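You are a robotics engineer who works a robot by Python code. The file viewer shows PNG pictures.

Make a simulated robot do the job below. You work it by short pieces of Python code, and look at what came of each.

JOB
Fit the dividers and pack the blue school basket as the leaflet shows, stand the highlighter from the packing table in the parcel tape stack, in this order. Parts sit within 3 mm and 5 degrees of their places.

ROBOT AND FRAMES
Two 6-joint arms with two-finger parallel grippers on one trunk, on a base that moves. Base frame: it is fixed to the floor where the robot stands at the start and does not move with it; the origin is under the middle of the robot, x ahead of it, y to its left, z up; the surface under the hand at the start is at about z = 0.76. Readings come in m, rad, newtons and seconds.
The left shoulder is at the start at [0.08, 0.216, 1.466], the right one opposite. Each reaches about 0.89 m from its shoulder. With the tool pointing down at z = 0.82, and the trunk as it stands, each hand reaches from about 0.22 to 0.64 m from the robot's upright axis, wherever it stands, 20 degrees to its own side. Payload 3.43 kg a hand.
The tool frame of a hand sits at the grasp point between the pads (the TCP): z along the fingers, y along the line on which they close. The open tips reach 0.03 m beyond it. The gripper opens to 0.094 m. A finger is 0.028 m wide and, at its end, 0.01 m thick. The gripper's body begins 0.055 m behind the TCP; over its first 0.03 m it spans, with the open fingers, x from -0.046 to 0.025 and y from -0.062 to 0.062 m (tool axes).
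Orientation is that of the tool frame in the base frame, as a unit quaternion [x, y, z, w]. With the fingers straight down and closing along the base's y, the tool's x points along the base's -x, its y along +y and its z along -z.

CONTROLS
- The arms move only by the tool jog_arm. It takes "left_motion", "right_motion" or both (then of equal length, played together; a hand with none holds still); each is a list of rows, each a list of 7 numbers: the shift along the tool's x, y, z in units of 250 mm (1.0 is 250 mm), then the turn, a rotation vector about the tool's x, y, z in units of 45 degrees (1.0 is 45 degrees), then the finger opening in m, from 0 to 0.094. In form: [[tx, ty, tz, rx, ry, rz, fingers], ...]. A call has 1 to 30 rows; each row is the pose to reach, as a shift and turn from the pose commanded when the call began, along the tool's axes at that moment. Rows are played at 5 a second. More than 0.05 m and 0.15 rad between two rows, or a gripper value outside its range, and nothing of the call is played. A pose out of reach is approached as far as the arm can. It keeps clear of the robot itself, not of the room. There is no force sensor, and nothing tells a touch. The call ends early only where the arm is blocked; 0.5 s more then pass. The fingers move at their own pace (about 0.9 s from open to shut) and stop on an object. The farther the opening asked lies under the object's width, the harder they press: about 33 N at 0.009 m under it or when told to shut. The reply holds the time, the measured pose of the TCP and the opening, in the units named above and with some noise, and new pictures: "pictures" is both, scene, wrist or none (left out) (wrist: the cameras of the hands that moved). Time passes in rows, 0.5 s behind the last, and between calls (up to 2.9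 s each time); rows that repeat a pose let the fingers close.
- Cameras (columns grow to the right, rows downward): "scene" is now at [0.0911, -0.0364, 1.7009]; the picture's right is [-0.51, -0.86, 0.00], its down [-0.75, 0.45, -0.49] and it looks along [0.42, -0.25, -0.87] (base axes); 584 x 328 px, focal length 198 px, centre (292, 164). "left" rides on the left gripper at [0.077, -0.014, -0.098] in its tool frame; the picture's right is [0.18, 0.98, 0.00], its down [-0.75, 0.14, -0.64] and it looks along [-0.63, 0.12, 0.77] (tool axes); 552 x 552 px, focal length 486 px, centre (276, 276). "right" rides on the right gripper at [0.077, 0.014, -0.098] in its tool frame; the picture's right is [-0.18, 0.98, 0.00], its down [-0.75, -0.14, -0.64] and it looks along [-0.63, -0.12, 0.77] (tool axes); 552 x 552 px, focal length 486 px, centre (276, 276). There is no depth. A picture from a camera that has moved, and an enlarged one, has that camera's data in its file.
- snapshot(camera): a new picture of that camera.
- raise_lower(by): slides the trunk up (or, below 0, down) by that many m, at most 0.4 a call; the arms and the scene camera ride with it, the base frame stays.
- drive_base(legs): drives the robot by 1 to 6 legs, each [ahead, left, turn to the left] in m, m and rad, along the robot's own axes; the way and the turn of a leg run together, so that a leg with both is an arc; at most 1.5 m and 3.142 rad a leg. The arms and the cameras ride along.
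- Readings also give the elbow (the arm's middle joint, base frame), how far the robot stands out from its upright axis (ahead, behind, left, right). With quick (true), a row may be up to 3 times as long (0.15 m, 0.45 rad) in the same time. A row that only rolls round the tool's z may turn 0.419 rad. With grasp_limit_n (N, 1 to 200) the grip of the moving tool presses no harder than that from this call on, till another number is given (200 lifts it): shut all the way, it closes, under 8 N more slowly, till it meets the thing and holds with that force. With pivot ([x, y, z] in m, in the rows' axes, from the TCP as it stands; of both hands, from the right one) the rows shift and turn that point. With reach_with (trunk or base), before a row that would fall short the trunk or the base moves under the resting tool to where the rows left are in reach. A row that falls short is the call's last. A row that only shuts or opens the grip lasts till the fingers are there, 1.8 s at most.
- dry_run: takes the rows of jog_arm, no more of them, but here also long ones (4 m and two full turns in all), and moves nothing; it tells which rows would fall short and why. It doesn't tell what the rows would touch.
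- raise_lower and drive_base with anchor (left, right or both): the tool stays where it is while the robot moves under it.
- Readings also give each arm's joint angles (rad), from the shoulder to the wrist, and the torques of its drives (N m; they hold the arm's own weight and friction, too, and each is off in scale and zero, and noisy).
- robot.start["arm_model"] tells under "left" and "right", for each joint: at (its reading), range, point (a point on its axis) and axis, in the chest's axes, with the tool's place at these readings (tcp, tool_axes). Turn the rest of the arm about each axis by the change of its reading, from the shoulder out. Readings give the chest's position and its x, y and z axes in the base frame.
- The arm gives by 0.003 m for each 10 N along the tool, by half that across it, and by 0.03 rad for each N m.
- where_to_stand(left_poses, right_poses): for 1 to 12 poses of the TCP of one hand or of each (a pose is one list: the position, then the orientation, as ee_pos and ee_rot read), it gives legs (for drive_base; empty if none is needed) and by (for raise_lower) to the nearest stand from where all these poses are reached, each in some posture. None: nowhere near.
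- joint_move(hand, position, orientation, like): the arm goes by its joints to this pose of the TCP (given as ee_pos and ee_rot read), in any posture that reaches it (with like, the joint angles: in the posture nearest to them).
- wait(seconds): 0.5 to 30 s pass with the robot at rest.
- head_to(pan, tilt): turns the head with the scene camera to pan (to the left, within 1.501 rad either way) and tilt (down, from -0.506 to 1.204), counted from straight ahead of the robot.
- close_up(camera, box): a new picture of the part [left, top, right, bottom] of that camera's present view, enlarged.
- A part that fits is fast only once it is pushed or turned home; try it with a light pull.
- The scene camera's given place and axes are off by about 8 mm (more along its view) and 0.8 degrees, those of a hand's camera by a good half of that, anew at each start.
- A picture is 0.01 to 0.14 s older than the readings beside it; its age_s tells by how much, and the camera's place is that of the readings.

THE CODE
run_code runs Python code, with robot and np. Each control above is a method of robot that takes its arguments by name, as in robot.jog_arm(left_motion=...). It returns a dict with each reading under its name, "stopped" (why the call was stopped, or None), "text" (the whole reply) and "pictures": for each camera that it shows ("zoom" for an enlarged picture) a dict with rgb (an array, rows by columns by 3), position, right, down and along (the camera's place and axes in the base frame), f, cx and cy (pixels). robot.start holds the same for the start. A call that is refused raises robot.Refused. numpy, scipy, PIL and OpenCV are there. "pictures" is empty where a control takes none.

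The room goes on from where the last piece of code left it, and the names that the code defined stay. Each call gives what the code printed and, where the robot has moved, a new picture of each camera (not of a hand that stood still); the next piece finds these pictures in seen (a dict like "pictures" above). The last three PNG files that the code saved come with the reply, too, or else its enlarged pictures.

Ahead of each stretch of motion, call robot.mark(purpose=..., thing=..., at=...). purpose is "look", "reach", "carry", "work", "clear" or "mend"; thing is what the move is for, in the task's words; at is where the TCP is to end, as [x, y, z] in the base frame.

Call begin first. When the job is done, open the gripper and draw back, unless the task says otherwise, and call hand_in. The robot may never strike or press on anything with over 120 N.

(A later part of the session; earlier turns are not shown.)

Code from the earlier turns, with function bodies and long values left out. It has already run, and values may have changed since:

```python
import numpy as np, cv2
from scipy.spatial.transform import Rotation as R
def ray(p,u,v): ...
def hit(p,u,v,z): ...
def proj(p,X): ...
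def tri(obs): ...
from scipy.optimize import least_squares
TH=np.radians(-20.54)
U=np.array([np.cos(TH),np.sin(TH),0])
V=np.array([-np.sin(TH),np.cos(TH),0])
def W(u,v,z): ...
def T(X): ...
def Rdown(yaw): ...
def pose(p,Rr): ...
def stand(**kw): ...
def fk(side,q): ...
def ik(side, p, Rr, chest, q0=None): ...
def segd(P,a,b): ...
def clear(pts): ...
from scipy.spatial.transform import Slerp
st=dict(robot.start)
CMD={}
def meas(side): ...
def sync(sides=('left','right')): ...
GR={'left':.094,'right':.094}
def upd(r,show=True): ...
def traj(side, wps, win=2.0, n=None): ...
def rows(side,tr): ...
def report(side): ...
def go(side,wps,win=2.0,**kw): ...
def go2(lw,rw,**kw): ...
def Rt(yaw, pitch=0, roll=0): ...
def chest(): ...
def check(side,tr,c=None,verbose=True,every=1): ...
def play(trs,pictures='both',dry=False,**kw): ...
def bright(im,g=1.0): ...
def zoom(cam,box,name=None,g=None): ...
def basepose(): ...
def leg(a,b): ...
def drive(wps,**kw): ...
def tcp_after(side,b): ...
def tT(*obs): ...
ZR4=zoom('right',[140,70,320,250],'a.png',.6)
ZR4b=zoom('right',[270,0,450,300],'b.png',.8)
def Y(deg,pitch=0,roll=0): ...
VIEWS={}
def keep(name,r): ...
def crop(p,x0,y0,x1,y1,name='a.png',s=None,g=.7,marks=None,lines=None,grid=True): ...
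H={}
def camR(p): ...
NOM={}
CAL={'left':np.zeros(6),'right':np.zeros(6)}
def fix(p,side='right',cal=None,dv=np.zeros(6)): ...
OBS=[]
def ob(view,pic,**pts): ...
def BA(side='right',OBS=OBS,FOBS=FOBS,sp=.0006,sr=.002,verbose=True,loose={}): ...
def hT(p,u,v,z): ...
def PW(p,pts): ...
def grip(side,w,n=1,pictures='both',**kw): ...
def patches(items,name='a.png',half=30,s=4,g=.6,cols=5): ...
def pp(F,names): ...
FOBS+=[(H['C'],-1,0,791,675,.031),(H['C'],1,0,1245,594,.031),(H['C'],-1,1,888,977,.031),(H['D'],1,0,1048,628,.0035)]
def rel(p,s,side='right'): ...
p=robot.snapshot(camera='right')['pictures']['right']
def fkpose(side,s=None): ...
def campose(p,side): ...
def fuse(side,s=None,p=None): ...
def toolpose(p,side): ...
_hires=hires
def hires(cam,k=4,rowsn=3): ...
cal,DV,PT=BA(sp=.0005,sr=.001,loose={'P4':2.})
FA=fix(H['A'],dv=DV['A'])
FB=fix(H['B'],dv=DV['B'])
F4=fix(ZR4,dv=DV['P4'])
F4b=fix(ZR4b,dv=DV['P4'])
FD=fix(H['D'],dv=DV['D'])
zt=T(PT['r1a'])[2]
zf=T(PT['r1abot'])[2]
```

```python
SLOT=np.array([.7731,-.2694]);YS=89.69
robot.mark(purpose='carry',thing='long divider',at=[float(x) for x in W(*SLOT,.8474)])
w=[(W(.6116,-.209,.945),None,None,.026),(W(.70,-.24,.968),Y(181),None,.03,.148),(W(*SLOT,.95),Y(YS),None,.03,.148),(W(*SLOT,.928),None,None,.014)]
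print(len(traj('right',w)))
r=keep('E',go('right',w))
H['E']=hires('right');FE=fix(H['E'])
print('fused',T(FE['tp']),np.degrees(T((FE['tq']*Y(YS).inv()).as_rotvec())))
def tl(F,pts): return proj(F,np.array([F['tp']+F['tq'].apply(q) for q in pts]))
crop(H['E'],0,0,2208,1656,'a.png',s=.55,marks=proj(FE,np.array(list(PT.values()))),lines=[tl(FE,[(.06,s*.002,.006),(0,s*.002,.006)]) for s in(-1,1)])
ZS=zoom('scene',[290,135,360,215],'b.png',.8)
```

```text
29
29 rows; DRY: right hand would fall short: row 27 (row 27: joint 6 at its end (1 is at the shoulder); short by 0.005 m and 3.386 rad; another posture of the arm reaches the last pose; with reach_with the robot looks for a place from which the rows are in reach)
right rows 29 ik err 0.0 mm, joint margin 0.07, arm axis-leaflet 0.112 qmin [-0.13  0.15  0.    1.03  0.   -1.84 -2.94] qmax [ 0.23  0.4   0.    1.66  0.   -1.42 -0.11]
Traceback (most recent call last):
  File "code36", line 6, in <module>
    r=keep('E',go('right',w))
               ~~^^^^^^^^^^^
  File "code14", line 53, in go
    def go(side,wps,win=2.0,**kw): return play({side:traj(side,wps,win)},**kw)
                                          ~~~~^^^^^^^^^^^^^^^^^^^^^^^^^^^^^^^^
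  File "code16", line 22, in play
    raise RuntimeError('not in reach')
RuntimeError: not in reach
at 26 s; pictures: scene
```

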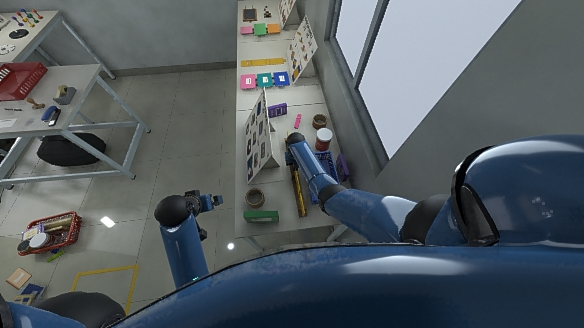

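```python
def rows(side,tr):
    p0,R0_=CMD[side];out=[];prev=np.zeros(3)
    for p,q,g in tr:
        rv=(R0_.inv()*q).as_rotvec();n=np.linalg.norm(rv)
        if n>1e-6:
            alt=rv*(1-2*np.pi/n)
            if np.linalg.norm(alt-prev)<np.linalg.norm(rv-prev): rv=alt
        prev=rv
        out.append([float(x) for x in np.r_[R0_.inv().apply(p-p0)/.25,rv/(np.pi/4),np.clip(g,0,.094)]])
    return out
r=keep('E',go('right',w))
H['E']=hires('right');FE=fix(H['E'])
print('fused',T(FE['tp']),np.degrees(T((FE['tq']*Y(YS).inv()).as_rotvec())))
def tl(F,pts): return proj(F,np.array([F['tp']+F['tq'].apply(q) for q in pts]))
crop(H['E'],0,0,2208,1656,'a.png',s=.55,marks=proj(FE,np.array(list(PT.values()))),lines=[tl(FE,[(.06,s*.002,.006),(0,s*.002,.006)]) for s in(-1,1)])
ZS=zoom('scene',[290,135,360,215],'b.png',.8)
```

```text
t 32.1 stopped None base [0.2147, -0.913, 1.326] chest z 1.4647
right T [ 0.7722 -0.27    0.9279] err mm [-0.9 -0.6 -0.1] rot err deg [-0.16 -0.03  0.07] w 0.0 q [0.227, 0.15, 0.0, 1.602, -0.002, -1.754, -0.105]
fused [ 0.7735 -0.2701  0.9279] [-0.1527 -0.0907 -0.0665]
at 32 s; pictures: scene, right, a.png, b.png
```

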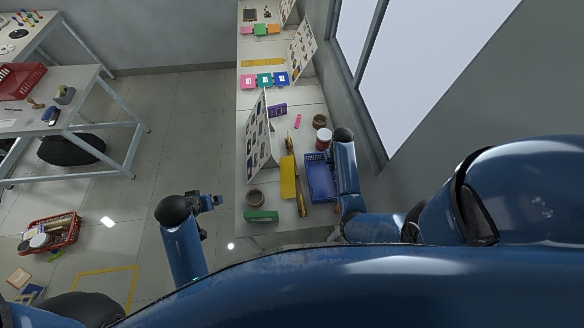

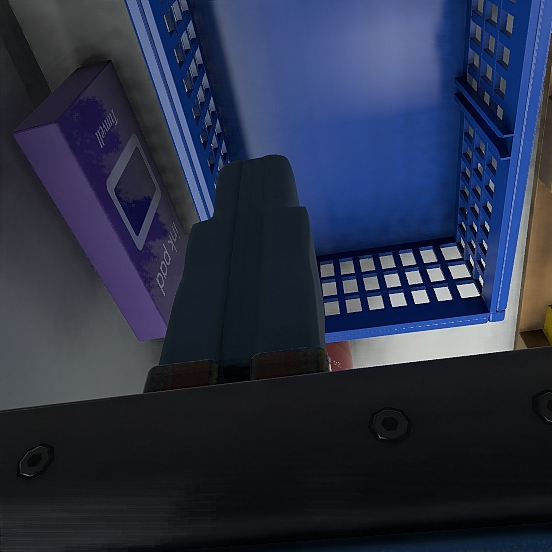

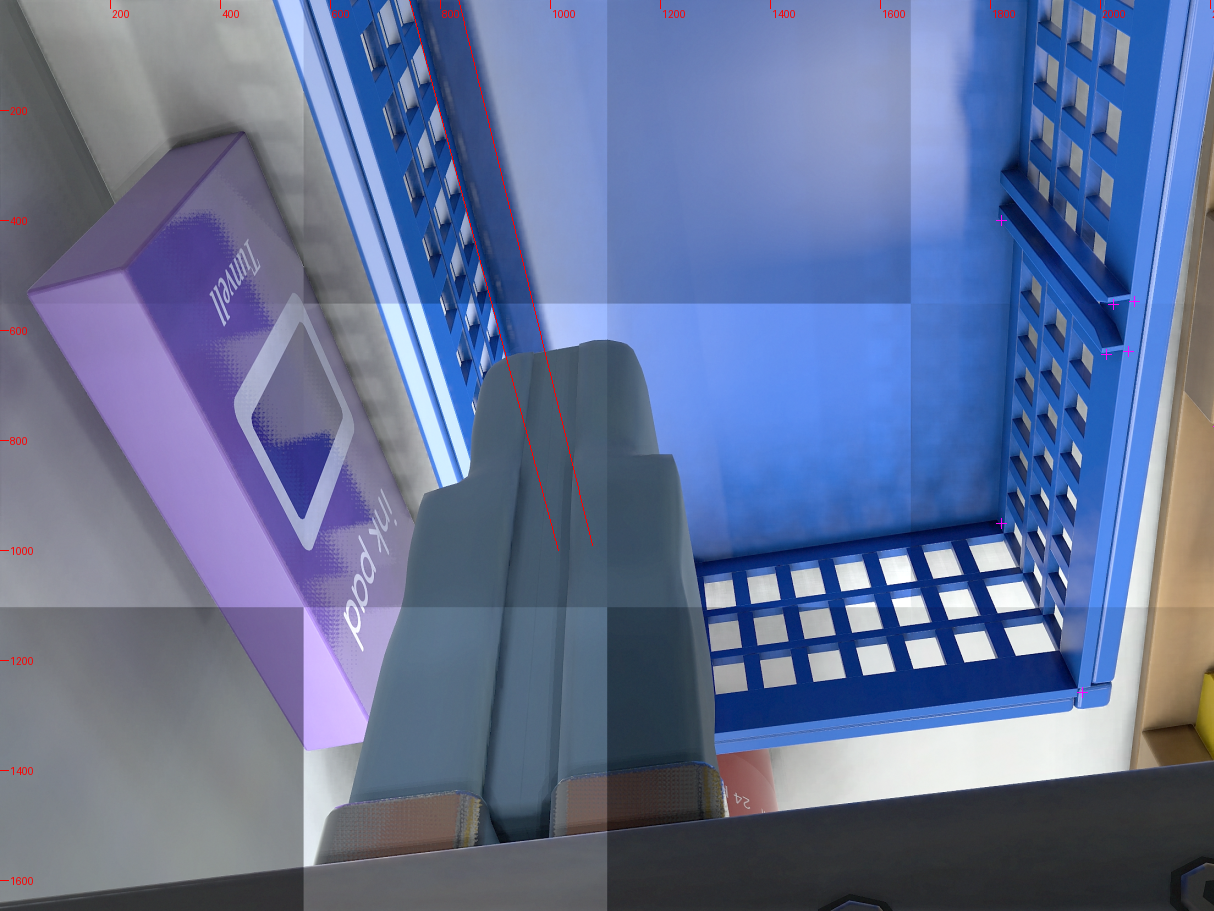

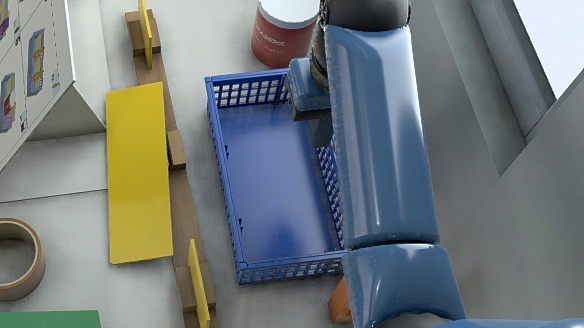

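```python
print(r['text'])
ZS6=zoom('scene',[262,148,318,206],'a.png',.8)
crop(H['D'],850,560,1250,1000,'b.png')
def onx(F,u,v,x=.0136):
    o,d=ray(F,u,v);o=F['tq'].inv().apply(o-F['tp']);d=F['tq'].inv().apply(d);return np.round((o+d*(x-o[0])/d[0])*1000,1)
FB=fix(H['B'])
print('B left finger w/2=30.35')
for n,(u,v) in dict(tip=(589,711),padback=(545,716),railstart=(515,922),railin=(563,965),railin2=(400,1400),railout=(497,930),stepin=(378,925),stepout=(275,977),outer=(190,1140),outer2=(60,1380)).items(): print(n,onx(FB,u,v))
print('A right finger w/2=35.4')
for n,(u,v) in dict(tip=(1538,546),padback=(1586,537),railstart=(1612,745),railin=(1570,775),tipouter=(1700,545),stepin=(1785,715),stepout=(1879,723),o=(2000,930),o2=(2200,1200)).items(): print(n,onx(FA,u,v))
print('D',onx(FD,1000,855))
crop(H['B'],350,650,800,1450,'c.png')
```

```text
t: 32.1
left_ee_pos: [0.0938, -0.4924, 1.0602]
left_ee_rot: [-0.603, 0.77, 0.128, 0.165]
left_width: 0.094
left_joint angles: [0.019, -0.298, 0.0, 2.436, 0.01, -1.719, -0.014]
left_joint torques: [-0.93, 2.53, 0.45, 7.54, 0.03, 0.39, 0.14]
left_elbow: [0.0081, -0.8546, 1.1069]
right_ee_pos: [0.6284, -0.5238, 0.9279]
right_ee_rot: [-0.568, 0.823, -0.001, -0.001]
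right_width: 0.0
right_joint angles: [0.227, 0.15, 0.0, 1.602, -0.002, -1.754, -0.105]
right_joint torques: [-0.29, 11.19, -0.18, 6.96, -0.07, 0.02, -0.05]
right_elbow: [0.4868, -0.8086, 1.1129]
right joints allow a turn about the tool's z of: [2.967, -2.793]
trunk travel left (down, up): [-0.797, 0.043]
robot x, y, heading: [0.2147, -0.913, 1.326]
stands out: [0.527, 0.394, 0.345, 0.359]
chest position: [0.2157, -0.9153, 1.4647]
chest axes: [[0.241, 0.9705, -0.0002], [-0.9705, 0.241, 0.0001], [0.0001, 0.0002, 1.0]]
head pan, tilt: [-0.25, 1.052]
B left finger w/2=30.35
tip [ 13.6 -31.3  30. ]
padback [ 13.6 -34.7  30.4]
railstart [ 13.6 -30.3   3.2]
railin [ 13.6 -26.   -2.4]
railin2 [ 13.6 -26.2 -36. ]
railout [ 13.6 -31.3   2.6]
stepin [ 13.6 -39.9   5.4]
stepout [ 13.6 -45.4   1.3]
outer [ 13.6 -45.  -14. ]
outer2 [ 13.6 -44.9 -31.7]
A right finger w/2=35.4
tip [13.6 36.2 30.1]
padback [13.6 39.4 30.2]
railstart [13.6 35.9  3.3]
railin [13.6 33.1  0.9]
tipouter [13.6 46.1 26.2]
stepin [13.6 45.6  3.6]
stepout [13.6 50.1  1.2]
o [ 13.6  49.8 -18.8]
o2 [ 13.6  51.  -37.9]
D [13.6  0.1  2. ]
at 32 s; pictures: a.png, b.png, c.png
```

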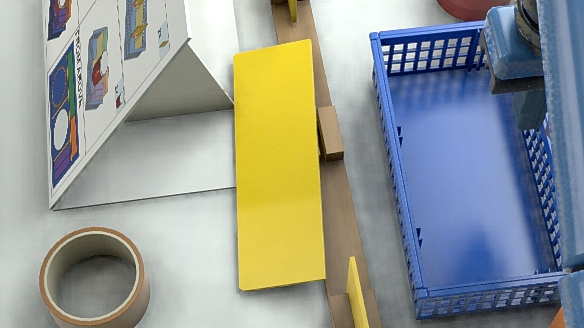

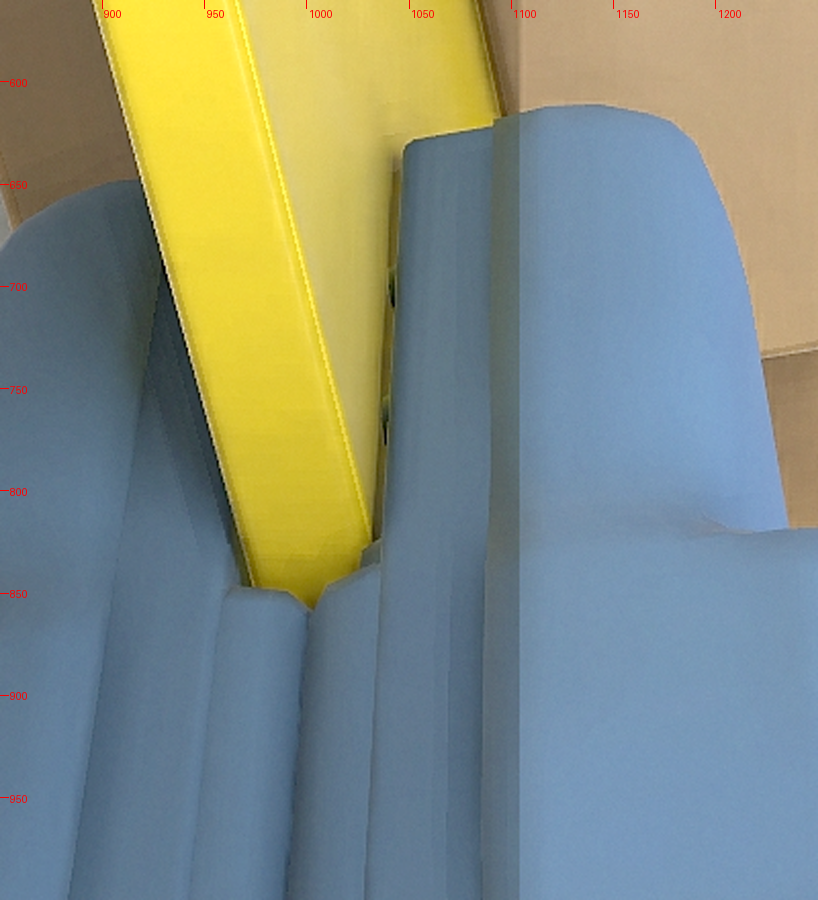

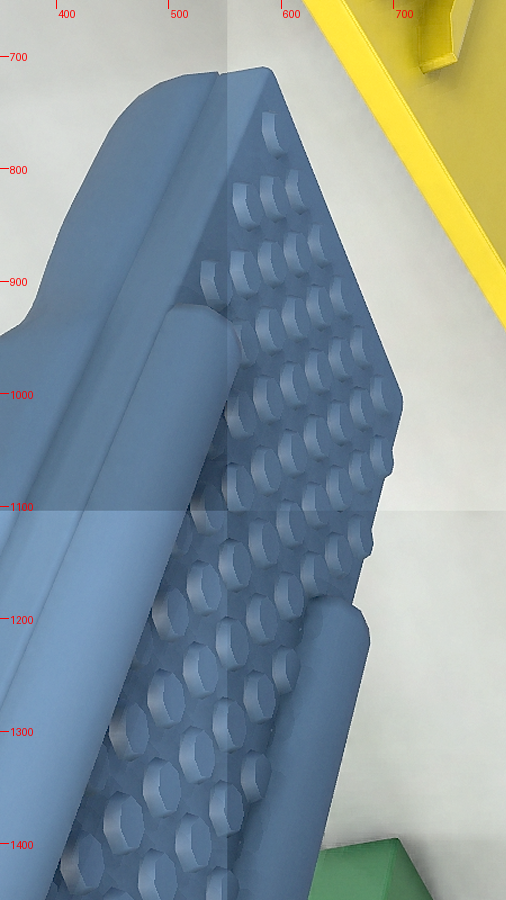

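```python
def traj(side,wps,win=2.0,n=None):
    P=[CMD[side][0]];Q=[CMD[side][1]];G=[GR[side]];ts=[0]
    for w in wps:
        p=P[-1] if w[0] is None else np.asarray(w[0],float);q=Q[-1] if w[1] is None else w[1];g=G[-1] if w[2] is None else w[2]
        sa=w[4] if len(w)>4 else .13
        d=max(np.linalg.norm(p-P[-1])/w[3],(q*Q[-1].inv()).magnitude()/sa,.5)
        P.append(p);Q.append(q);G.append(g);ts.append(ts[-1]+d)
    ts=np.array(ts);P=np.array(P);sl=Slerp(ts,R.concatenate(Q));tot=ts[-1]+win
    N=int(np.ceil(tot-1e-6)) if n is None else n
    out=[]
    for k in range(1,N+1):
        t=np.clip(k*tot/N-np.linspace(0,win,9),0,ts[-1])
        seg=min(max(int(np.searchsorted(ts,t.mean())),1),len(G)-1)   # the opening changes in one step, at the start of its stretch
        out.append((np.array([np.interp(t,ts,P[:,i]).mean() for i in range(3)]),sl(t).mean(),float(G[seg])))
    out[-1]=(P[-1],Q[-1],G[-1])
    return out
ob('E',H['E'],FLtop=(1958,1253))
OBS.pop()
robot.mark(purpose='mend',thing='long divider',at=[float(x) for x in W(.715,-.235,.985)])
r=keep('F',go('right',[(W(.715,-.235,.985),Y(176),.094,.03,.145)]))
H['F']=hires('right');FF=fix(H['F'])
crop(H['F'],0,0,2208,1656,'a.png',s=.55,marks=proj(FF,np.array(list(PT.values()))))
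```

```text
t 35.2 stopped None base [0.2147, -0.913, 1.326] chest z 1.4647
right T [ 0.7146 -0.2351  0.986 ] err mm [-0.4 -0.1  1. ] rot err deg [ 0.15 -0.21  0.05] w 0.0936 q [0.08, 0.26, 0.0, 1.637, -0.007, -1.894, -1.47]
at 35 s; pictures: scene, right, a.png
```

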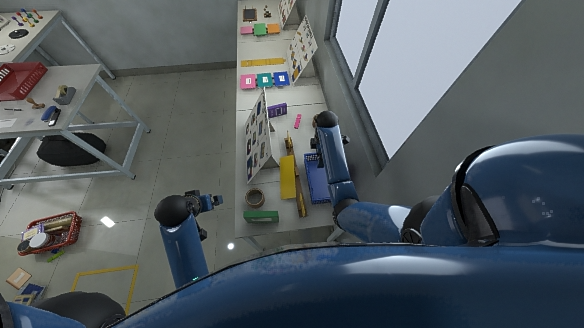

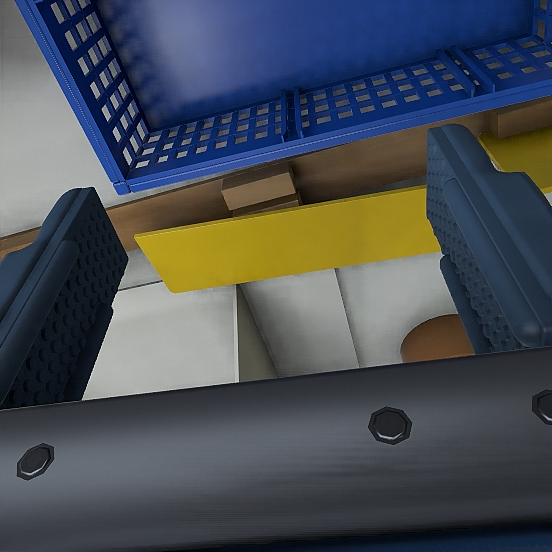

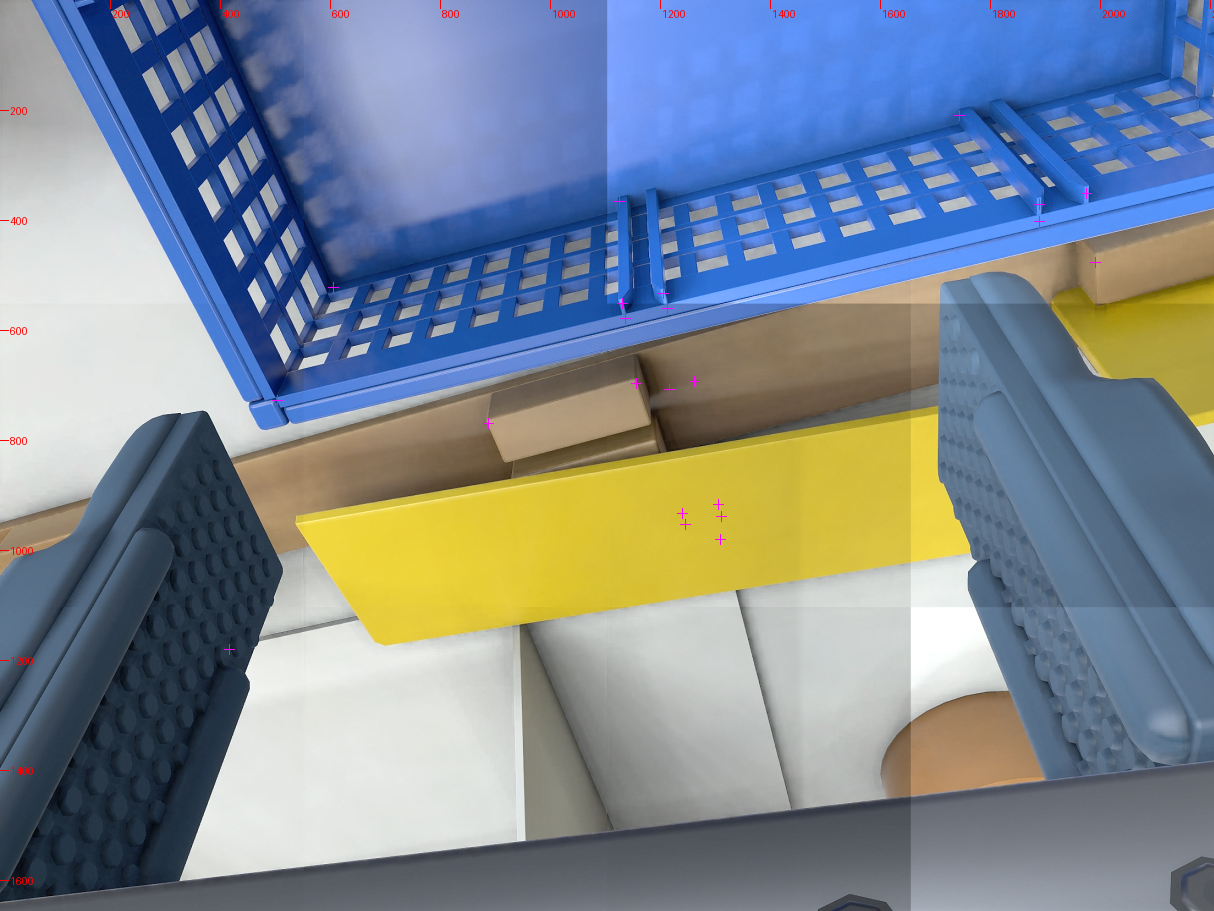

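```python
def shires(box,k=6):
    # mosaic of the scene camera at k times
    w,h=584/k,328/k;x0,y0,x1,y1=box;nx=int(np.ceil((x1-x0)/w-1e-6));ny=int(np.ceil((y1-y0)/h-1e-6))
    out=np.zeros((328*ny,584*nx,3),np.uint8);p0=None
    for j in range(ny):
        for i in range(nx):
            p=robot.close_up(camera='scene',box=[x0+i*w,y0+j*h,x0+(i+1)*w,y0+(j+1)*h])['pictures']['zoom']
            if p0 is None: p0=dict(p)
            assert abs(p['cx']+584*i-p0['cx'])<1 and abs(p['cy']+328*j-p0['cy'])<1,(p['cx'],p['cy'],p0['cx'],p0['cy'])
            out[j*328:(j+1)*328,i*584:(i+1)*584]=p['rgb']
    p0['rgb']=out;return p0
SF=shires([238,84,335,240])
crop(SF,0,0,584,984,'a.png',s=1.3,g=.8,marks=proj(SF,np.array([PT[n] for n in ('FLtop','FRtop','m1','m2','a1','a2','FLfl')])))
crop(H['F'],500,880,800,1220,'b.png');crop(H['F'],1100,650,1850,1150,'c.png')
```

```text
at 35 s; pictures: a.png, b.png, c.png
```

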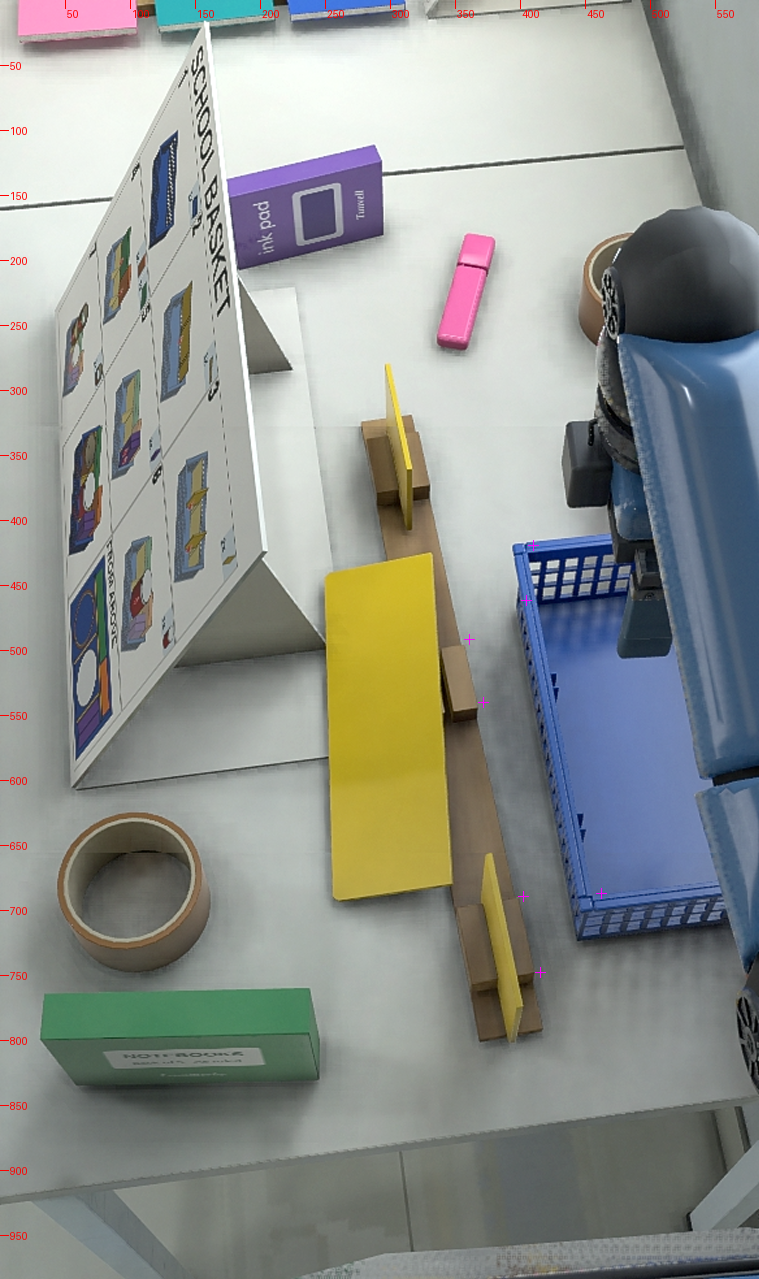

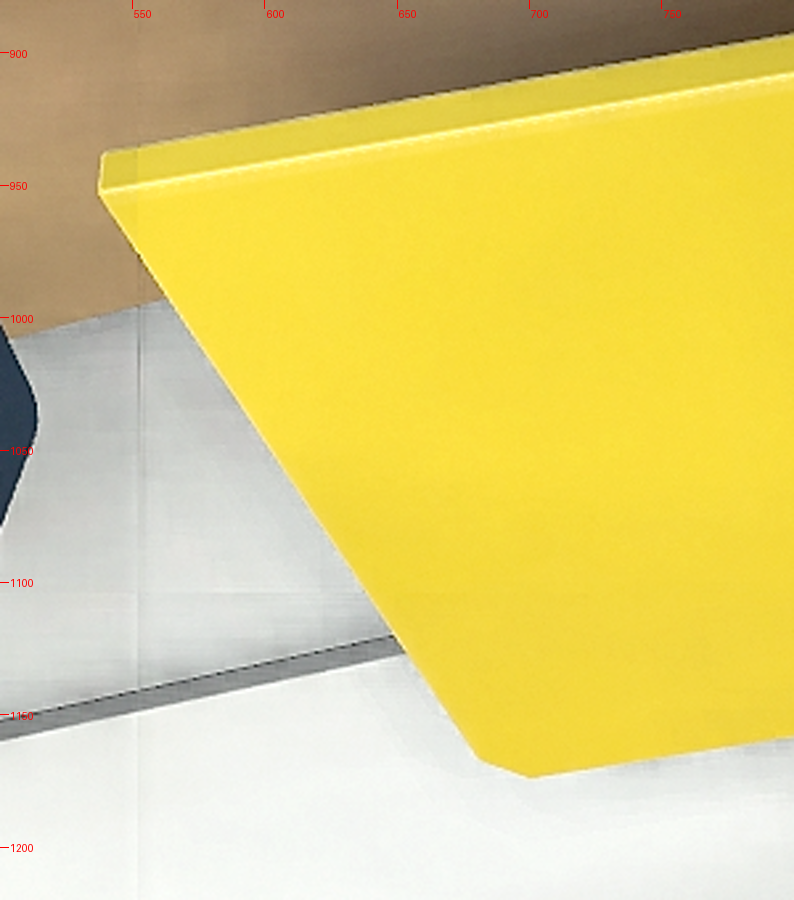

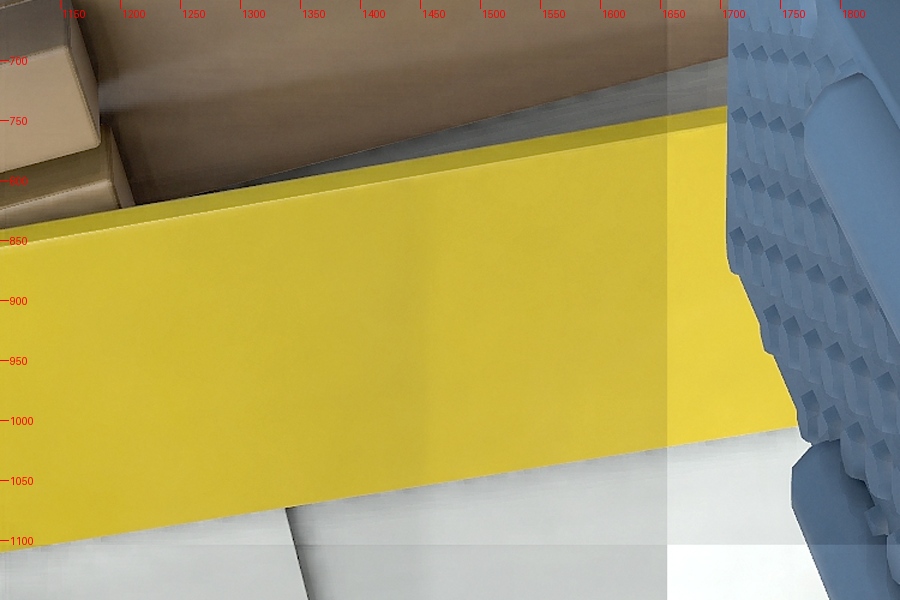

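```python
patches([(n,SF,*q) for n,q in dict(FLtop=(403,423),FRtop=(449,692),m1=(356,496),m2=(366,545),a1=(399,692),a2=(409,752),pFR=(332,425),pFL=(250,442),pNR=(347,681),pNL=(256,692),leafTR=(203,425),leafTL=(159,17),leafBR=(57,606),FLfl=(400,465)).items()],'a.png',half=15,s=8,g=.7)
```

```text
at 35 s; pictures: a.png
```

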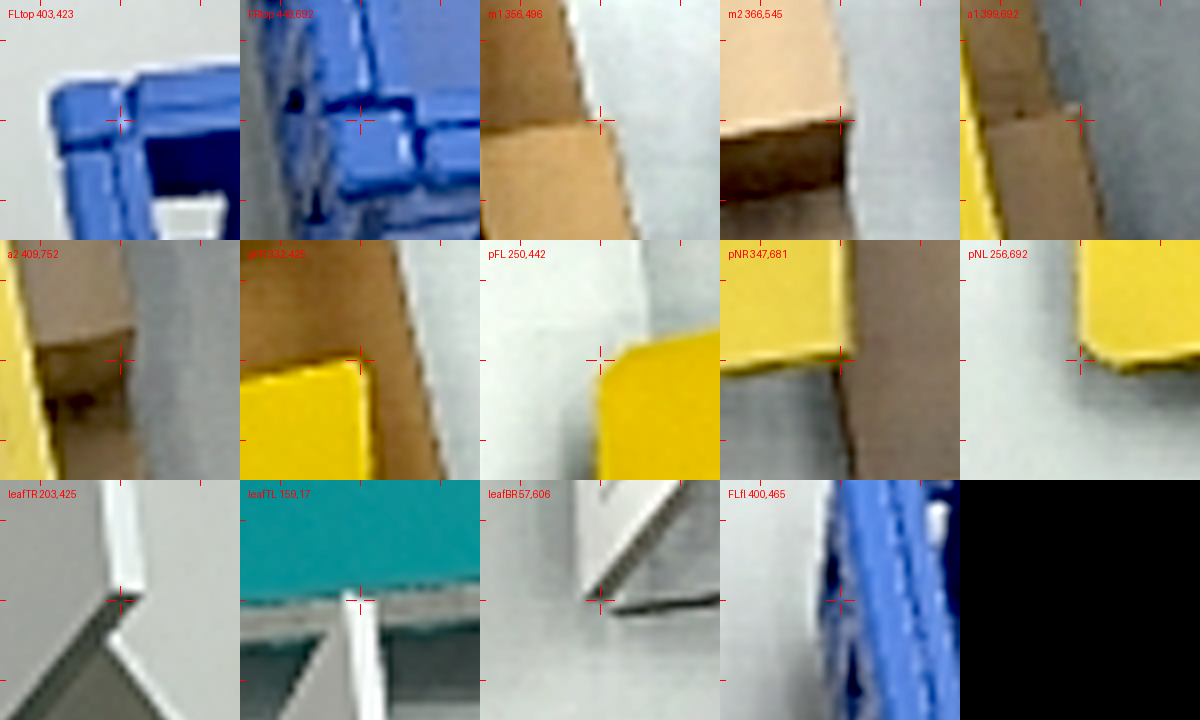

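```python
SC=np.zeros(6)
def sfix(p,c=None):
    c=SC if c is None else c
    Rc=camR(p);M=(Rc*R.from_rotvec(c[3:])).as_matrix();o=dict(p);o.update(position=p['position']+Rc.apply(c[:3]),right=M[:,0],down=M[:,1],along=M[:,2]);return o
SOBS=[(SF,PT[n],*q) for n,q in dict(FLtop=(406.2,425.2),FRtop=(455.6,688.5),m1=(356.4,496.1),m2=(367,544.9),a1=(398.8,690.8),a2=(410.8,748.2)).items()]
def scal():
    global SC
    f=lambda c: np.r_[np.ravel([(proj(sfix(p,c),X)-[u,v])/.8 for p,X,u,v in SOBS]),c[:3]/.006,c[3:]/.01]
    s=least_squares(f,np.zeros(6),x_scale=.001);SC=s.x;print('scene cal',SC[:3]*1000,np.degrees(SC[3:]),'res',np.round(s.fun[:-6]*.8,1))
scal();SFf=sfix(SF)
LP,HP=.2418,.0795
def plate(x):
    Rp=R.from_euler('z',TH+x[3])*R.from_euler('y',-x[4])*R.from_euler('x',x[5]);c=W(*x[:3])
    return c,Rp   # x: across (to the top edge), y: along, z: plain face's normal ; origin in the middle of the upper face
def pl(x,a,b,h=0): c,Rp=plate(x);return c+Rp.apply([a*x[6]/2,b*LP/2,h])
def lined(F,A,B,u,v):
    a,b=proj(F,A),proj(F,B);d=(b-a)/np.linalg.norm(b-a);return d[0]*(v-a[1])-d[1]*(u-a[0])
def f(x):
    r=[(proj(SFf,pl(x,a,b))-q)/.8 for a,b,q in ((1,1,(333.1,424.6)),(-1,1,(249.6,441.6)),(1,-1,(348.6,679.8)),(-1,-1,(256,692.4)))]
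    r.append((proj(FF,pl(x,1,1))-[537,952.5])/2.)
    r=list(np.ravel(r))
    r+=[lined(FF,pl(x,1,1),pl(x,1,-1),*q)/2 for q in ((1100,855),(1705,751))]+[lined(FF,pl(x,-1,1),pl(x,-1,-1),*q)/2 for q in ((700,1173.5),(1100,1109),(1765,1004))]+[lined(FF,pl(x,1,1),pl(x,-1,1),681,1166)/2]
    return np.r_[r,(x[6]-HP)/.0007]
s=least_squares(f,[.57,-.21,.778,-.1,.2,0,HP],x_scale=.001);xp=s.x;print(xp[:3],np.degrees(xp[3:6]),xp[6],s.fun.round(1))
for a in(1,-1):
    for b in (1,0,-1): print(a,b,T(pl(xp,a,b)))
print('leaflet BR',hT(SFf,55,606,.7625))
o,d=ray(SFf,205,424);t=((-.2380)-o@V)/(d@V);print('leaf TR',T(o+t*d))
o,d=ray(SFf,161,16);t=((1.03)-o[2])/(d[2]);print('leaf TL',T(o+t*d))
print('fin foot',hT(SFf,249,499,.7625),hT(SFf,134,511,.7625))
```

```text
scene cal [  1.6936   1.0638 -12.9517] [0.2666 0.0891 0.0319] res [-0.8 -0.3  1.1  0.2  0.5 -0.   0.3 -0.7 -0.8  0.2 -0.4  0.5]
[ 0.5684 -0.2235  0.778 ] [-5.4576 17.3355  2.6483] 0.08014754179667423 [-1.3  0.6  0.1  0.   0.1  0.3  1.   1.5 -0.4 -0.8 -0.1 -0.7  0.2 -0.2
  0.1 -1.2  0.9]
1 1 [ 0.6163 -0.1067  0.7953]
1 0 [ 0.6065 -0.2271  0.79  ]
1 -1 [ 0.5967 -0.3475  0.7846]
-1 1 [ 0.5402 -0.0995  0.7714]
-1 0 [ 0.5304 -0.2198  0.7661]
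-1 -1 [ 0.5205 -0.3402  0.7608]
leaflet BR [ 0.3555 -0.2383  0.7625]
leaf TR [ 0.5083 -0.238   1.0224]
leaf TL [0.5064 0.1744 1.03  ]
fin foot [ 0.5333 -0.1551  0.7625] [ 0.4286 -0.1535  0.7625]
at 35 s; pictures: none, as the robot has not moved
```

```python
patches(pp(FF,['FLtop','FLfl','r1a','r1aw','r1b','r1bw','r1abot','r2a','r2aw','r2b','r2abot','m1','m2','a1'])+pp(FE,['FLtop','FLfl','r1a','r1aw','r1b','r1bw']),'a.png')
print([(n,np.round(proj(FF,PT[n]),1)) for n in ['FLtop','FLfl','r1a','r1aw','r1b','r1bw','r1abot','r2a','r2aw','r2b','r2abot']])
print([(n,np.round(proj(FE,PT[n]),1)) for n in ['FLtop','FLfl','r1a','r1aw','r1b','r1bw']])
```

```text
[('FLtop', array([505.2, 728.3])), ('FLfl', array([606.4, 522.9])), ('r1a', array([1131.3,  552.4])), ('r1aw', array([1137.8,  579.3])), ('r1b', array([1207.1,  534.5])), ('r1bw', array([1213. ,  561.5])), ('r1abot', array([1126.9,  365.6])), ('r2a', array([1889.6,  371. ])), ('r2aw', array([1889.7,  402.1])), ('r2b', array([1976. ,  351.6])), ('r2abot', array([1744.9,  209.5]))]
[('FLtop', array([1967.9, 1259.5])), ('FLfl', array([1820.4,  951. ])), ('r1a', array([2012.7,  645.1])), ('r1aw', array([2051.3,  639.5])), ('r1b', array([2024. ,  553.3])), ('r1bw', array([2063.6,  547.7]))]
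at 35 s; pictures: a.png
```

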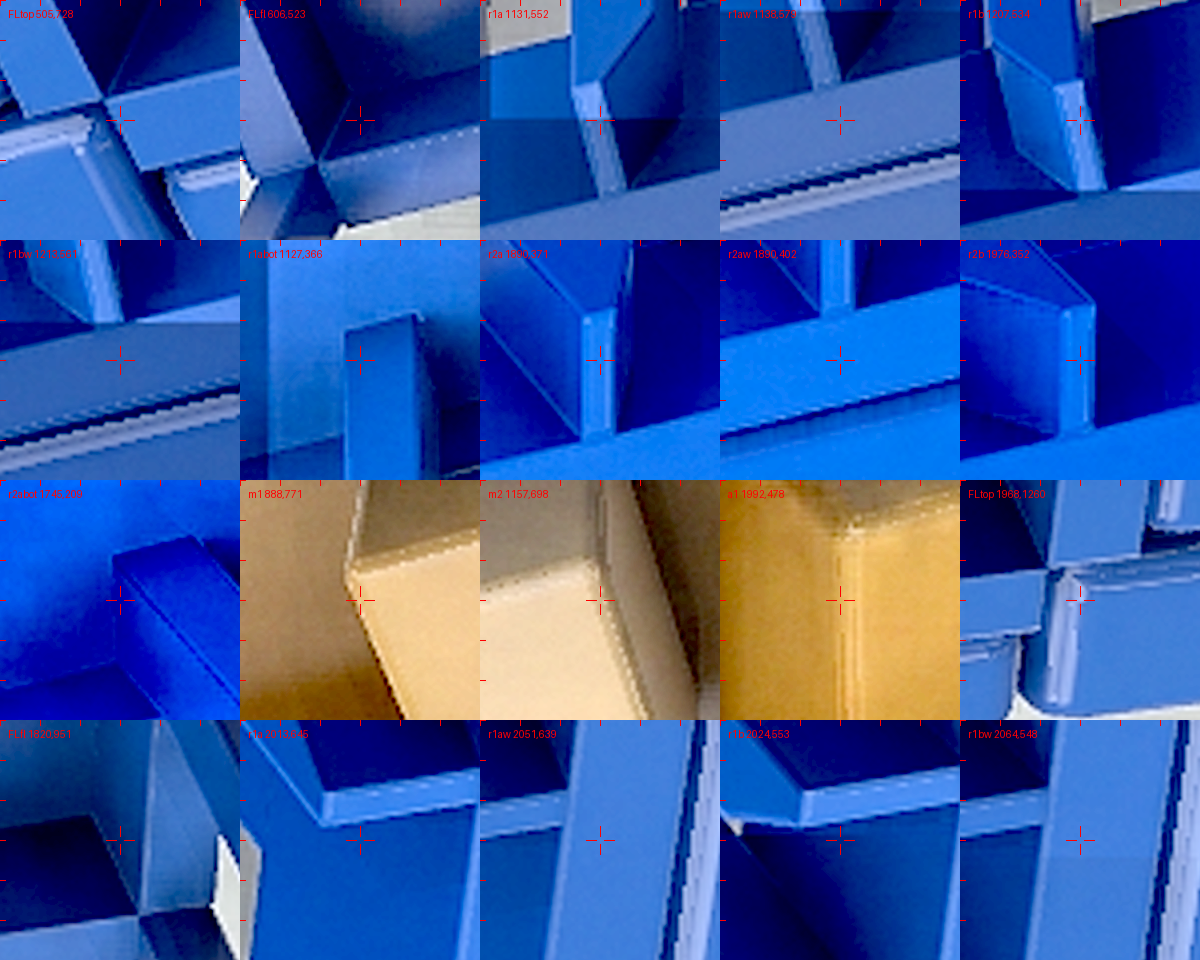

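```python
ob('F',H['F'],FLtop=(501,723),FLfl=(604.2,516),r1a=(1127.6,543.7),r1aw=(1134.3,570.6),r1b=(1204.4,525.3),r1bw=(1209.8,552.3),r1abot=(1123.4,358.4),r2a=(1889.1,358.5),r2aw=(1889.2,390.4),r2b=(1975.5,338.6),r2abot=(1743.4,197.8),m1=(885,766),m2=(1156,690),a1=(1993,460))
ob('E',H['E'],FLtop=(1959.7,1251.5),FLfl=(1812.9,945.3),r1a=(2003.5,637.1),r1aw=(2042,631.8),r1b=(2014.8,544.8),r1bw=(2054.9,539.7))
cal2,DV2,PT2=BA(sp=.0005,sr=.001,loose={'P4':2.})
```

```text
cal mm [-3.5078  3.2757  2.8771] deg [ 0.037  -0.0469  0.0664] sd [0.6421 0.3876 1.2875] [0.0924 0.1424 0.1637] finger [0.0001 0.0008 0.0295 0.0136] rms 0.2387332458692991 0.5601310841401433
 view A [ 0.3 -0.3 -0. ] [ 0.01 -0.02  0.04]
 view B [ 0.4  0.2 -0.1] [ 0.   -0.01 -0.01]
 view C [ 0.2 -0.  -0. ] [-0. -0.  0.]
 view D [-0.3  0.  -0.1] [-0.    0.01  0.  ]
 view E [-0.2  0.3  0.2] [0.01 0.01 0.  ]
 view F [-0.7 -0.2  0.1] [-0.01  0.02 -0.05]
 view P4 [ 0.6 -0.4 -0.4] [-0.04 -0.04 -0.03]
  big a1 F [-0.2  1.9]
   FLfl [ 0.6763 -0.1398  0.7616]
   FLtop [ 0.6764 -0.1398  0.8338]
   FRtop [ 0.6751 -0.3845  0.8339]
   LL [ 0.6079 -0.0939  0.844 ]
   a1 [ 0.6356 -0.3625  0.7813]
   a2 [ 0.6374 -0.4112  0.7818]
   foot [ 0.5509 -0.2383  0.7618]
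   la [ 0.6177 -0.2346  0.8369]
   labot [ 0.6178 -0.2339  0.7653]
   law [ 0.6138 -0.2347  0.837 ]
   lb [ 0.6181 -0.2449  0.8372]
   lbbot [ 0.6182 -0.2424  0.765 ]
   lbw [ 0.6142 -0.245   0.8373]
   m1 [ 0.6293 -0.1766  0.7826]
   m2 [ 0.6312 -0.2257  0.7823]
   r1a [ 0.6799 -0.233   0.8343]
   r1abot [ 0.6799 -0.2326  0.762 ]
   r1aw [ 0.676  -0.2329  0.8343]
   r1b [ 0.6798 -0.2434  0.8343]
   r1bw [ 0.676  -0.2433  0.8344]
   r2a [ 0.6794 -0.3312  0.8342]
   r2abot [ 0.6791 -0.3311  0.7614]
   r2aw [ 0.6754 -0.3312  0.8342]
   r2b [ 0.6792 -0.3417  0.834 ]
at 35 s; pictures: none, as the robot has not moved
```

```python
cal,DV,PT=cal2,DV2,PT2;CAL['right']=cal
FF=fix(H['F'],dv=DV['F'])
SOBS=[(SF,PT[n],*q) for n,q in dict(FLtop=(406.2,425.2),FRtop=(455.6,688.5),m1=(356.4,496.1),m2=(367,544.9),a1=(398.8,690.8),a2=(410.8,748.2)).items()]
scal();SFf=sfix(SF)
def contacts(x):
    c,Rp=plate(x);L=lambda a,b,h:T(c+Rp.apply([a,b,h]));w=x[6]/2
    return dict(corner=L(-w,-LP/2+.003,-.004),ribfar=L(-w,.070,-.0078),ribnear=L(-w,-.028,-.0078))
s=least_squares(f,xp,x_scale=.001);print(s.x[:3],np.degrees(s.x[3:6]),s.x[6],s.fun.round(1),contacts(s.x))
def f2(x):
    c=contacts(x);return np.r_[f(x),(c['corner'][2]-.7592)/.0004,min(0,c['ribfar'][2]-.7618)/.0004,min(0,c['ribnear'][2]-.7592)/.0004]
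s=least_squares(f2,xp,x_scale=.001);xp=s.x;print(xp[:3],np.degrees(xp[3:6]),xp[6],s.fun.round(1),contacts(xp))
for a in(1,-1):
    for b in (1,0,-.5,-1): print(a,b,T(pl(xp,a,b)))
c,Rp=plate(xp);n=Rp.apply([0,0,1])
for u_,v_ in ((.5925,-.178),(.594,-.227)):
    print('block edge under face by',(W(u_,v_,.7825)-c)@n)
print('leaflet BR',hT(SFf,55,606,.7625))
o,d=ray(SFf,205,424);t=((-.2383)-o@V)/(d@V);print('leaf TR',T(o+t*d))
```

```text
scene cal [  1.3315   1.433  -15.9133] [0.2643 0.1088 0.002 ] res [-0.9 -0.3  1.  -0.   0.6 -0.2  0.4 -0.7 -0.7  0.8 -0.4  0.5]
[ 0.5683 -0.2246  0.7795] [-5.5282 17.4949  2.6358] 0.08022783134570136 [-1.   0.4  0.4 -0.1 -0.1 -0.2  0.8  0.9 -0.  -0.7 -0.1 -0.5 -0.  -0.3
  0.3 -0.8  1. ] {'corner': array([ 0.5217, -0.3383,  0.7585]), 'ribfar': array([ 0.5384, -0.1511,  0.7631]), 'ribnear': array([ 0.5303, -0.2487,  0.7588])}
[ 0.5684 -0.2247  0.7798] [-5.4544 17.3853  2.5332] 0.08007773651925043 [-1.   0.4  0.6 -0.1  0.1 -0.4  1.2  0.8  0.  -0.8 -0.1 -0.6 -0.1 -0.5
 -0.  -0.7  0.8 -0.4  0.   0. ] {'corner': array([ 0.522 , -0.3384,  0.7591]), 'ribfar': array([ 0.5385, -0.1512,  0.7634]), 'ribnear': array([ 0.5305, -0.2488,  0.7592])}
1 1 [ 0.6164 -0.108   0.7969]
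1 0 [ 0.6065 -0.2283  0.7918]
1 -0.5 [ 0.6015 -0.2885  0.7892]
1 -1 [ 0.5966 -0.3487  0.7867]
-1 1 [ 0.5403 -0.1007  0.7729]
-1 0 [ 0.5304 -0.2211  0.7678]
-1 -0.5 [ 0.5255 -0.2813  0.7653]
-1 -1 [ 0.5205 -0.3415  0.7627]
block edge under face by -0.0054102591741303115
block edge under face by -0.0050966659029524275
leaflet BR [ 0.3549 -0.2391  0.7625]
leaf TR [ 0.5078 -0.2383  1.0224]
at 35 s; pictures: none, as the robot has not moved
```

```python
LEAF=np.array([W(0.355+0.153*s,v,0.762+0.263*s) for s in np.linspace(0,1,20) for v in np.linspace(-.239,.178,60)])
c,Rp=plate(xp);AL=Rp.apply([0,1,0]);AL_yaw=np.degrees(np.arctan2(AL@V,AL@U));print(AL_yaw)
gb=-.060/(LP/2)
eb,et=T(pl(xp,-1,gb)),T(pl(xp,1,gb,-.004));print(eb,et)
gc=(eb+et)/2;GL=W(gc[0],gc[1],.7605+.03)
for dz in (-.06,-.08,-.1):
    cc=chest();cc[2]+=dz
    q,e,pts=ik('left',GL,Y(AL_yaw),cc,st['left_joint angles']);print(dz,q,e,clear(pts),T(pts[3]),T(pts[5]))
RH=R.from_rotvec(-V*np.radians(72.6))*Y(90)
cc=chest()
q0=ik('left',W(.585,-.335,.90),Y(90),cc,st['left_joint angles'])[0]
for a in np.linspace(0,72.6,8):
    q0,e,pts=ik('left',W(.585,-.345,.92),R.from_rotvec(-V*np.radians(a))*Y(90),cc,q0);print(round(a),q0.round(2),round(e,4),round(clear(pts),3))
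for zz in (.95,1.0,1.03):
    print(ik('right',W(.615,-.265,zz),Y(270),cc,[0,.3,0,1.5,0,-1.8,-2.8])[:2])
```

```text
85.30295612069608
[ 0.5255 -0.2808  0.7653] [ 0.6028 -0.288   0.7854]
-0.06 [-0.6538  0.541   0.      0.768   0.0001 -1.3094  0.4568] 7.911727786056768e-09 0.077966443516114 [ 0.4116 -0.5395  1.1134] [ 0.5641 -0.2844  0.9955]
-0.08 [-0.6538  0.5097  0.      0.8878  0.0001 -1.3978  0.4568] 1.0801080284479374e-10 0.07797995877223428 [ 0.4069 -0.5474  1.0867] [ 0.5641 -0.2844  0.9955]
-0.1 [-0.6538  0.4891  0.      0.9867  0.0001 -1.4761  0.4568] 2.4779885748138133e-12 0.07797995879321754 [ 0.4037 -0.5527  1.0624] [ 0.5641 -0.2844  0.9955]
0 [-0.76  0.34  0.    1.31  0.   -1.65  0.64] 0.0 0.134
10 [-0.69  0.28  0.    1.39  0.15 -1.57  0.58] 0.0 0.122
21 [-0.62  0.23  0.    1.43  0.32 -1.48  0.51] 0.0 0.112
31 [-0.55  0.18  0.    1.44  0.49 -1.4   0.41] 0.0 0.107
41 [-0.49  0.16  0.    1.41  0.69 -1.32  0.28] 0.0 0.107
52 [-0.43  0.14  0.    1.34  0.9  -1.27  0.13] 0.0 0.107
62 [-0.38  0.15  0.    1.23  1.12 -1.25 -0.05] 0.0 0.107
73 [-0.35  0.18  0.    1.07  1.34 -1.27 -0.25] 0.0 0.107
(array([-0.1524,  0.2054,  0.    ,  1.5981,  0.0002, -1.8037, -2.8742]), np.float64(2.6108408722469993e-11))
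(array([-0.1524,  0.2318,  0.    ,  1.7216,  0.0003, -1.9535, -2.8741]), np.float64(2.738412593095073e-08))
(array([-0.1524,  0.2473,  0.    ,  1.778 ,  0.0003, -2.0071, -2.8741]), np.float64(0.008526703152691694))
at 35 s; pictures: none, as the robot has not moved
```

```python
def gridbox(x,y,z,s=.007):
    a=[np.linspace(l,h,max(2,int(np.ceil((h-l)/s))+1)) for l,h in (x,y,z)];g=np.stack(np.meshgrid(*a,indexing='ij'),-1)
    m=np.zeros(g.shape[:3],bool);m[0]=m[-1]=True;m[:,0]=m[:,-1]=True;m[:,:,0]=m[:,:,-1]=True
    return g[m]
def handpts(side,w):
    F=np.vstack([gridbox((-.014,.014),sorted((s*w/2,s*(w/2+.0105))),(.003,.03),.005) for s in(-1,1)]+[gridbox((-.014,.014),sorted((s*w/2,s*(w/2+.0155))),(-.055,.003),.005) for s in(-1,1)])
    cy=.014 if side=='right' else -.014
    B=np.vstack([gridbox((-.046,.025),(-.062,.062),(-.085,-.055),.008),gridbox((-.05,.04),(-.062,.062),(-.13,-.085),.012),gridbox((.05,.11),(cy-.027,cy+.027),(-.135,-.08),.012)]
        +[np.array([[.045*np.cos(a),.045*np.sin(a),z] for a in np.linspace(0,6.28,20) for z in np.linspace(-.25,-.13,9)])])
    return F,B
WORLD={}
def addbox(n,c,size,yaw=0,Rr=None): WORLD[n]=('b',W(*c),np.array(size)/2,Rr if Rr is not None else R.from_euler('z',TH+np.radians(yaw)))
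def addcyl(n,c,r,z0,z1): WORLD[n]=('c',W(c[0],c[1],(z0+z1)/2),r,(z1-z0)/2)
def sdf(o,P):
    if o[0]=='b': d=np.abs(o[3].inv().apply(P-o[1]))-o[2]
    else: Q=P-o[1];d=np.c_[np.hypot(Q[:,0],Q[:,1])-o[2],np.abs(Q[:,2])-o[3]]
    return np.linalg.norm(np.maximum(d,0),axis=1)+np.minimum(d.max(1),0)
addbox('table',(.59,.3,.7392),(.6,1.58,.04))
addbox('leaflet',(.4315,-.0305,.8935),(.006,.418,.305),Rr=R.from_euler('z',TH)*R.from_euler('y',np.arctan2(.153,.263)))
addbox('wall',(1.0,0,1.2),(.2,4,2))
addbox('bfront',(.672,-.262,.797),(.009,.26,.075));addbox('bback',(.809,-.262,.797),(.009,.26,.075));addbox('bL',(.74,-.136,.797),(.145,.008,.075));addbox('bR',(.74,-.388,.797),(.145,.008,.075))
addbox('shortA',(.619,-.397,.805),(.005,.098,.081),2);addbox('shortB',(.606,-.033,.805),(.005,.098,.081),2)
print('green',[hT(SFf,*q,.85) for q in ((34,764),(238,760),(245,795),(32,799))],[hT(SFf,*q,.7595) for q in ((58,835),(245,830))])
print('tape',[hT(SFf,*q,.808) for q in ((44,680),(160,675),(100,625),(102,731))])
addbox('green',(.445,-.425,.805),(.18,.045,.09));addcyl('tape2',(.415,-.325),.048,.76,.81)
addbox('orange',(.81,-.435,.825),(.09,.04,.135));addbox('purple1',(.86,-.22,.80),(.035,.135,.085));addcyl('jar',(.78,-.04),.045,.76,.865)
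def clearance(side,tr,skip=(),extra=None,lim=.03):
    best={}
    for i,(p,q,g) in enumerate(tr):
        F,B=handpts(side,max(g,0));parts={'fing':F,'body':B}
        if extra is not None: parts['load']=extra
        for pn,P in parts.items():
            Pw=p+q.apply(P)
            for n,o in WORLD.items():
                if n in skip: continue
                d=sdf(o,Pw).min()
                if d<best.get((pn,n),(9,))[0]: best[(pn,n)]=(d,i)
    print(side,len(tr),'rows; near:',{a+'-'+b:(round(float(d)*1000,1),i) for (a,b),(d,i) in sorted(best.items(),key=lambda x:x[1]) if d<lim})
def trunk(by,**kw):
    r=upd(robot.raise_lower(by=by,**kw));sync();return r
def sync(sides=('left','right')):
    for s in sides: CMD[s]=fuse(s)
robot.mark(purpose='mend',thing='long divider',at=[float(x) for x in GL])
r=trunk(-.07)
YL=84.7
wl=[(W(.45,-.365,.945),Y(90,8),None,.04),(W(gc[0],-.32,.90),Y(YL),None,.035),(W(gc[0],gc[1],.835),None,None,.025)]
tr=traj('left',wl);clearance('left',tr);check('left',tr)
```

```text
green [array([ 0.3527, -0.4058,  0.85  ]), array([ 0.5019, -0.4229,  0.85  ]), array([ 0.5044, -0.4494,  0.85  ]), array([ 0.3509, -0.4316,  0.85  ])] [array([ 0.3523, -0.436 ,  0.7595]), array([ 0.4991, -0.4519,  0.7595])]
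tape [array([ 0.353 , -0.3243,  0.808 ]), array([ 0.4454, -0.3325,  0.808 ]), array([ 0.3994, -0.2826,  0.808 ]), array([ 0.3973, -0.3727,  0.808 ])]
t 36.6 stopped None base [0.2147, -0.9129, 1.326] chest z 1.3991
left 14 rows; near: {'body-leaflet': (13.8, 10), 'fing-shortA': (20.9, 10)}
left rows 14 ik err 0.0 mm, joint margin 0.11, arm axis-leaflet 0.072 qmin [-0.68 -0.29  0.    1.03 -0.08 -1.89  0.02] qmax [-0.03  0.48  0.    2.41  0.   -1.51  0.48]
at 37 s; pictures: scene, right, left
```

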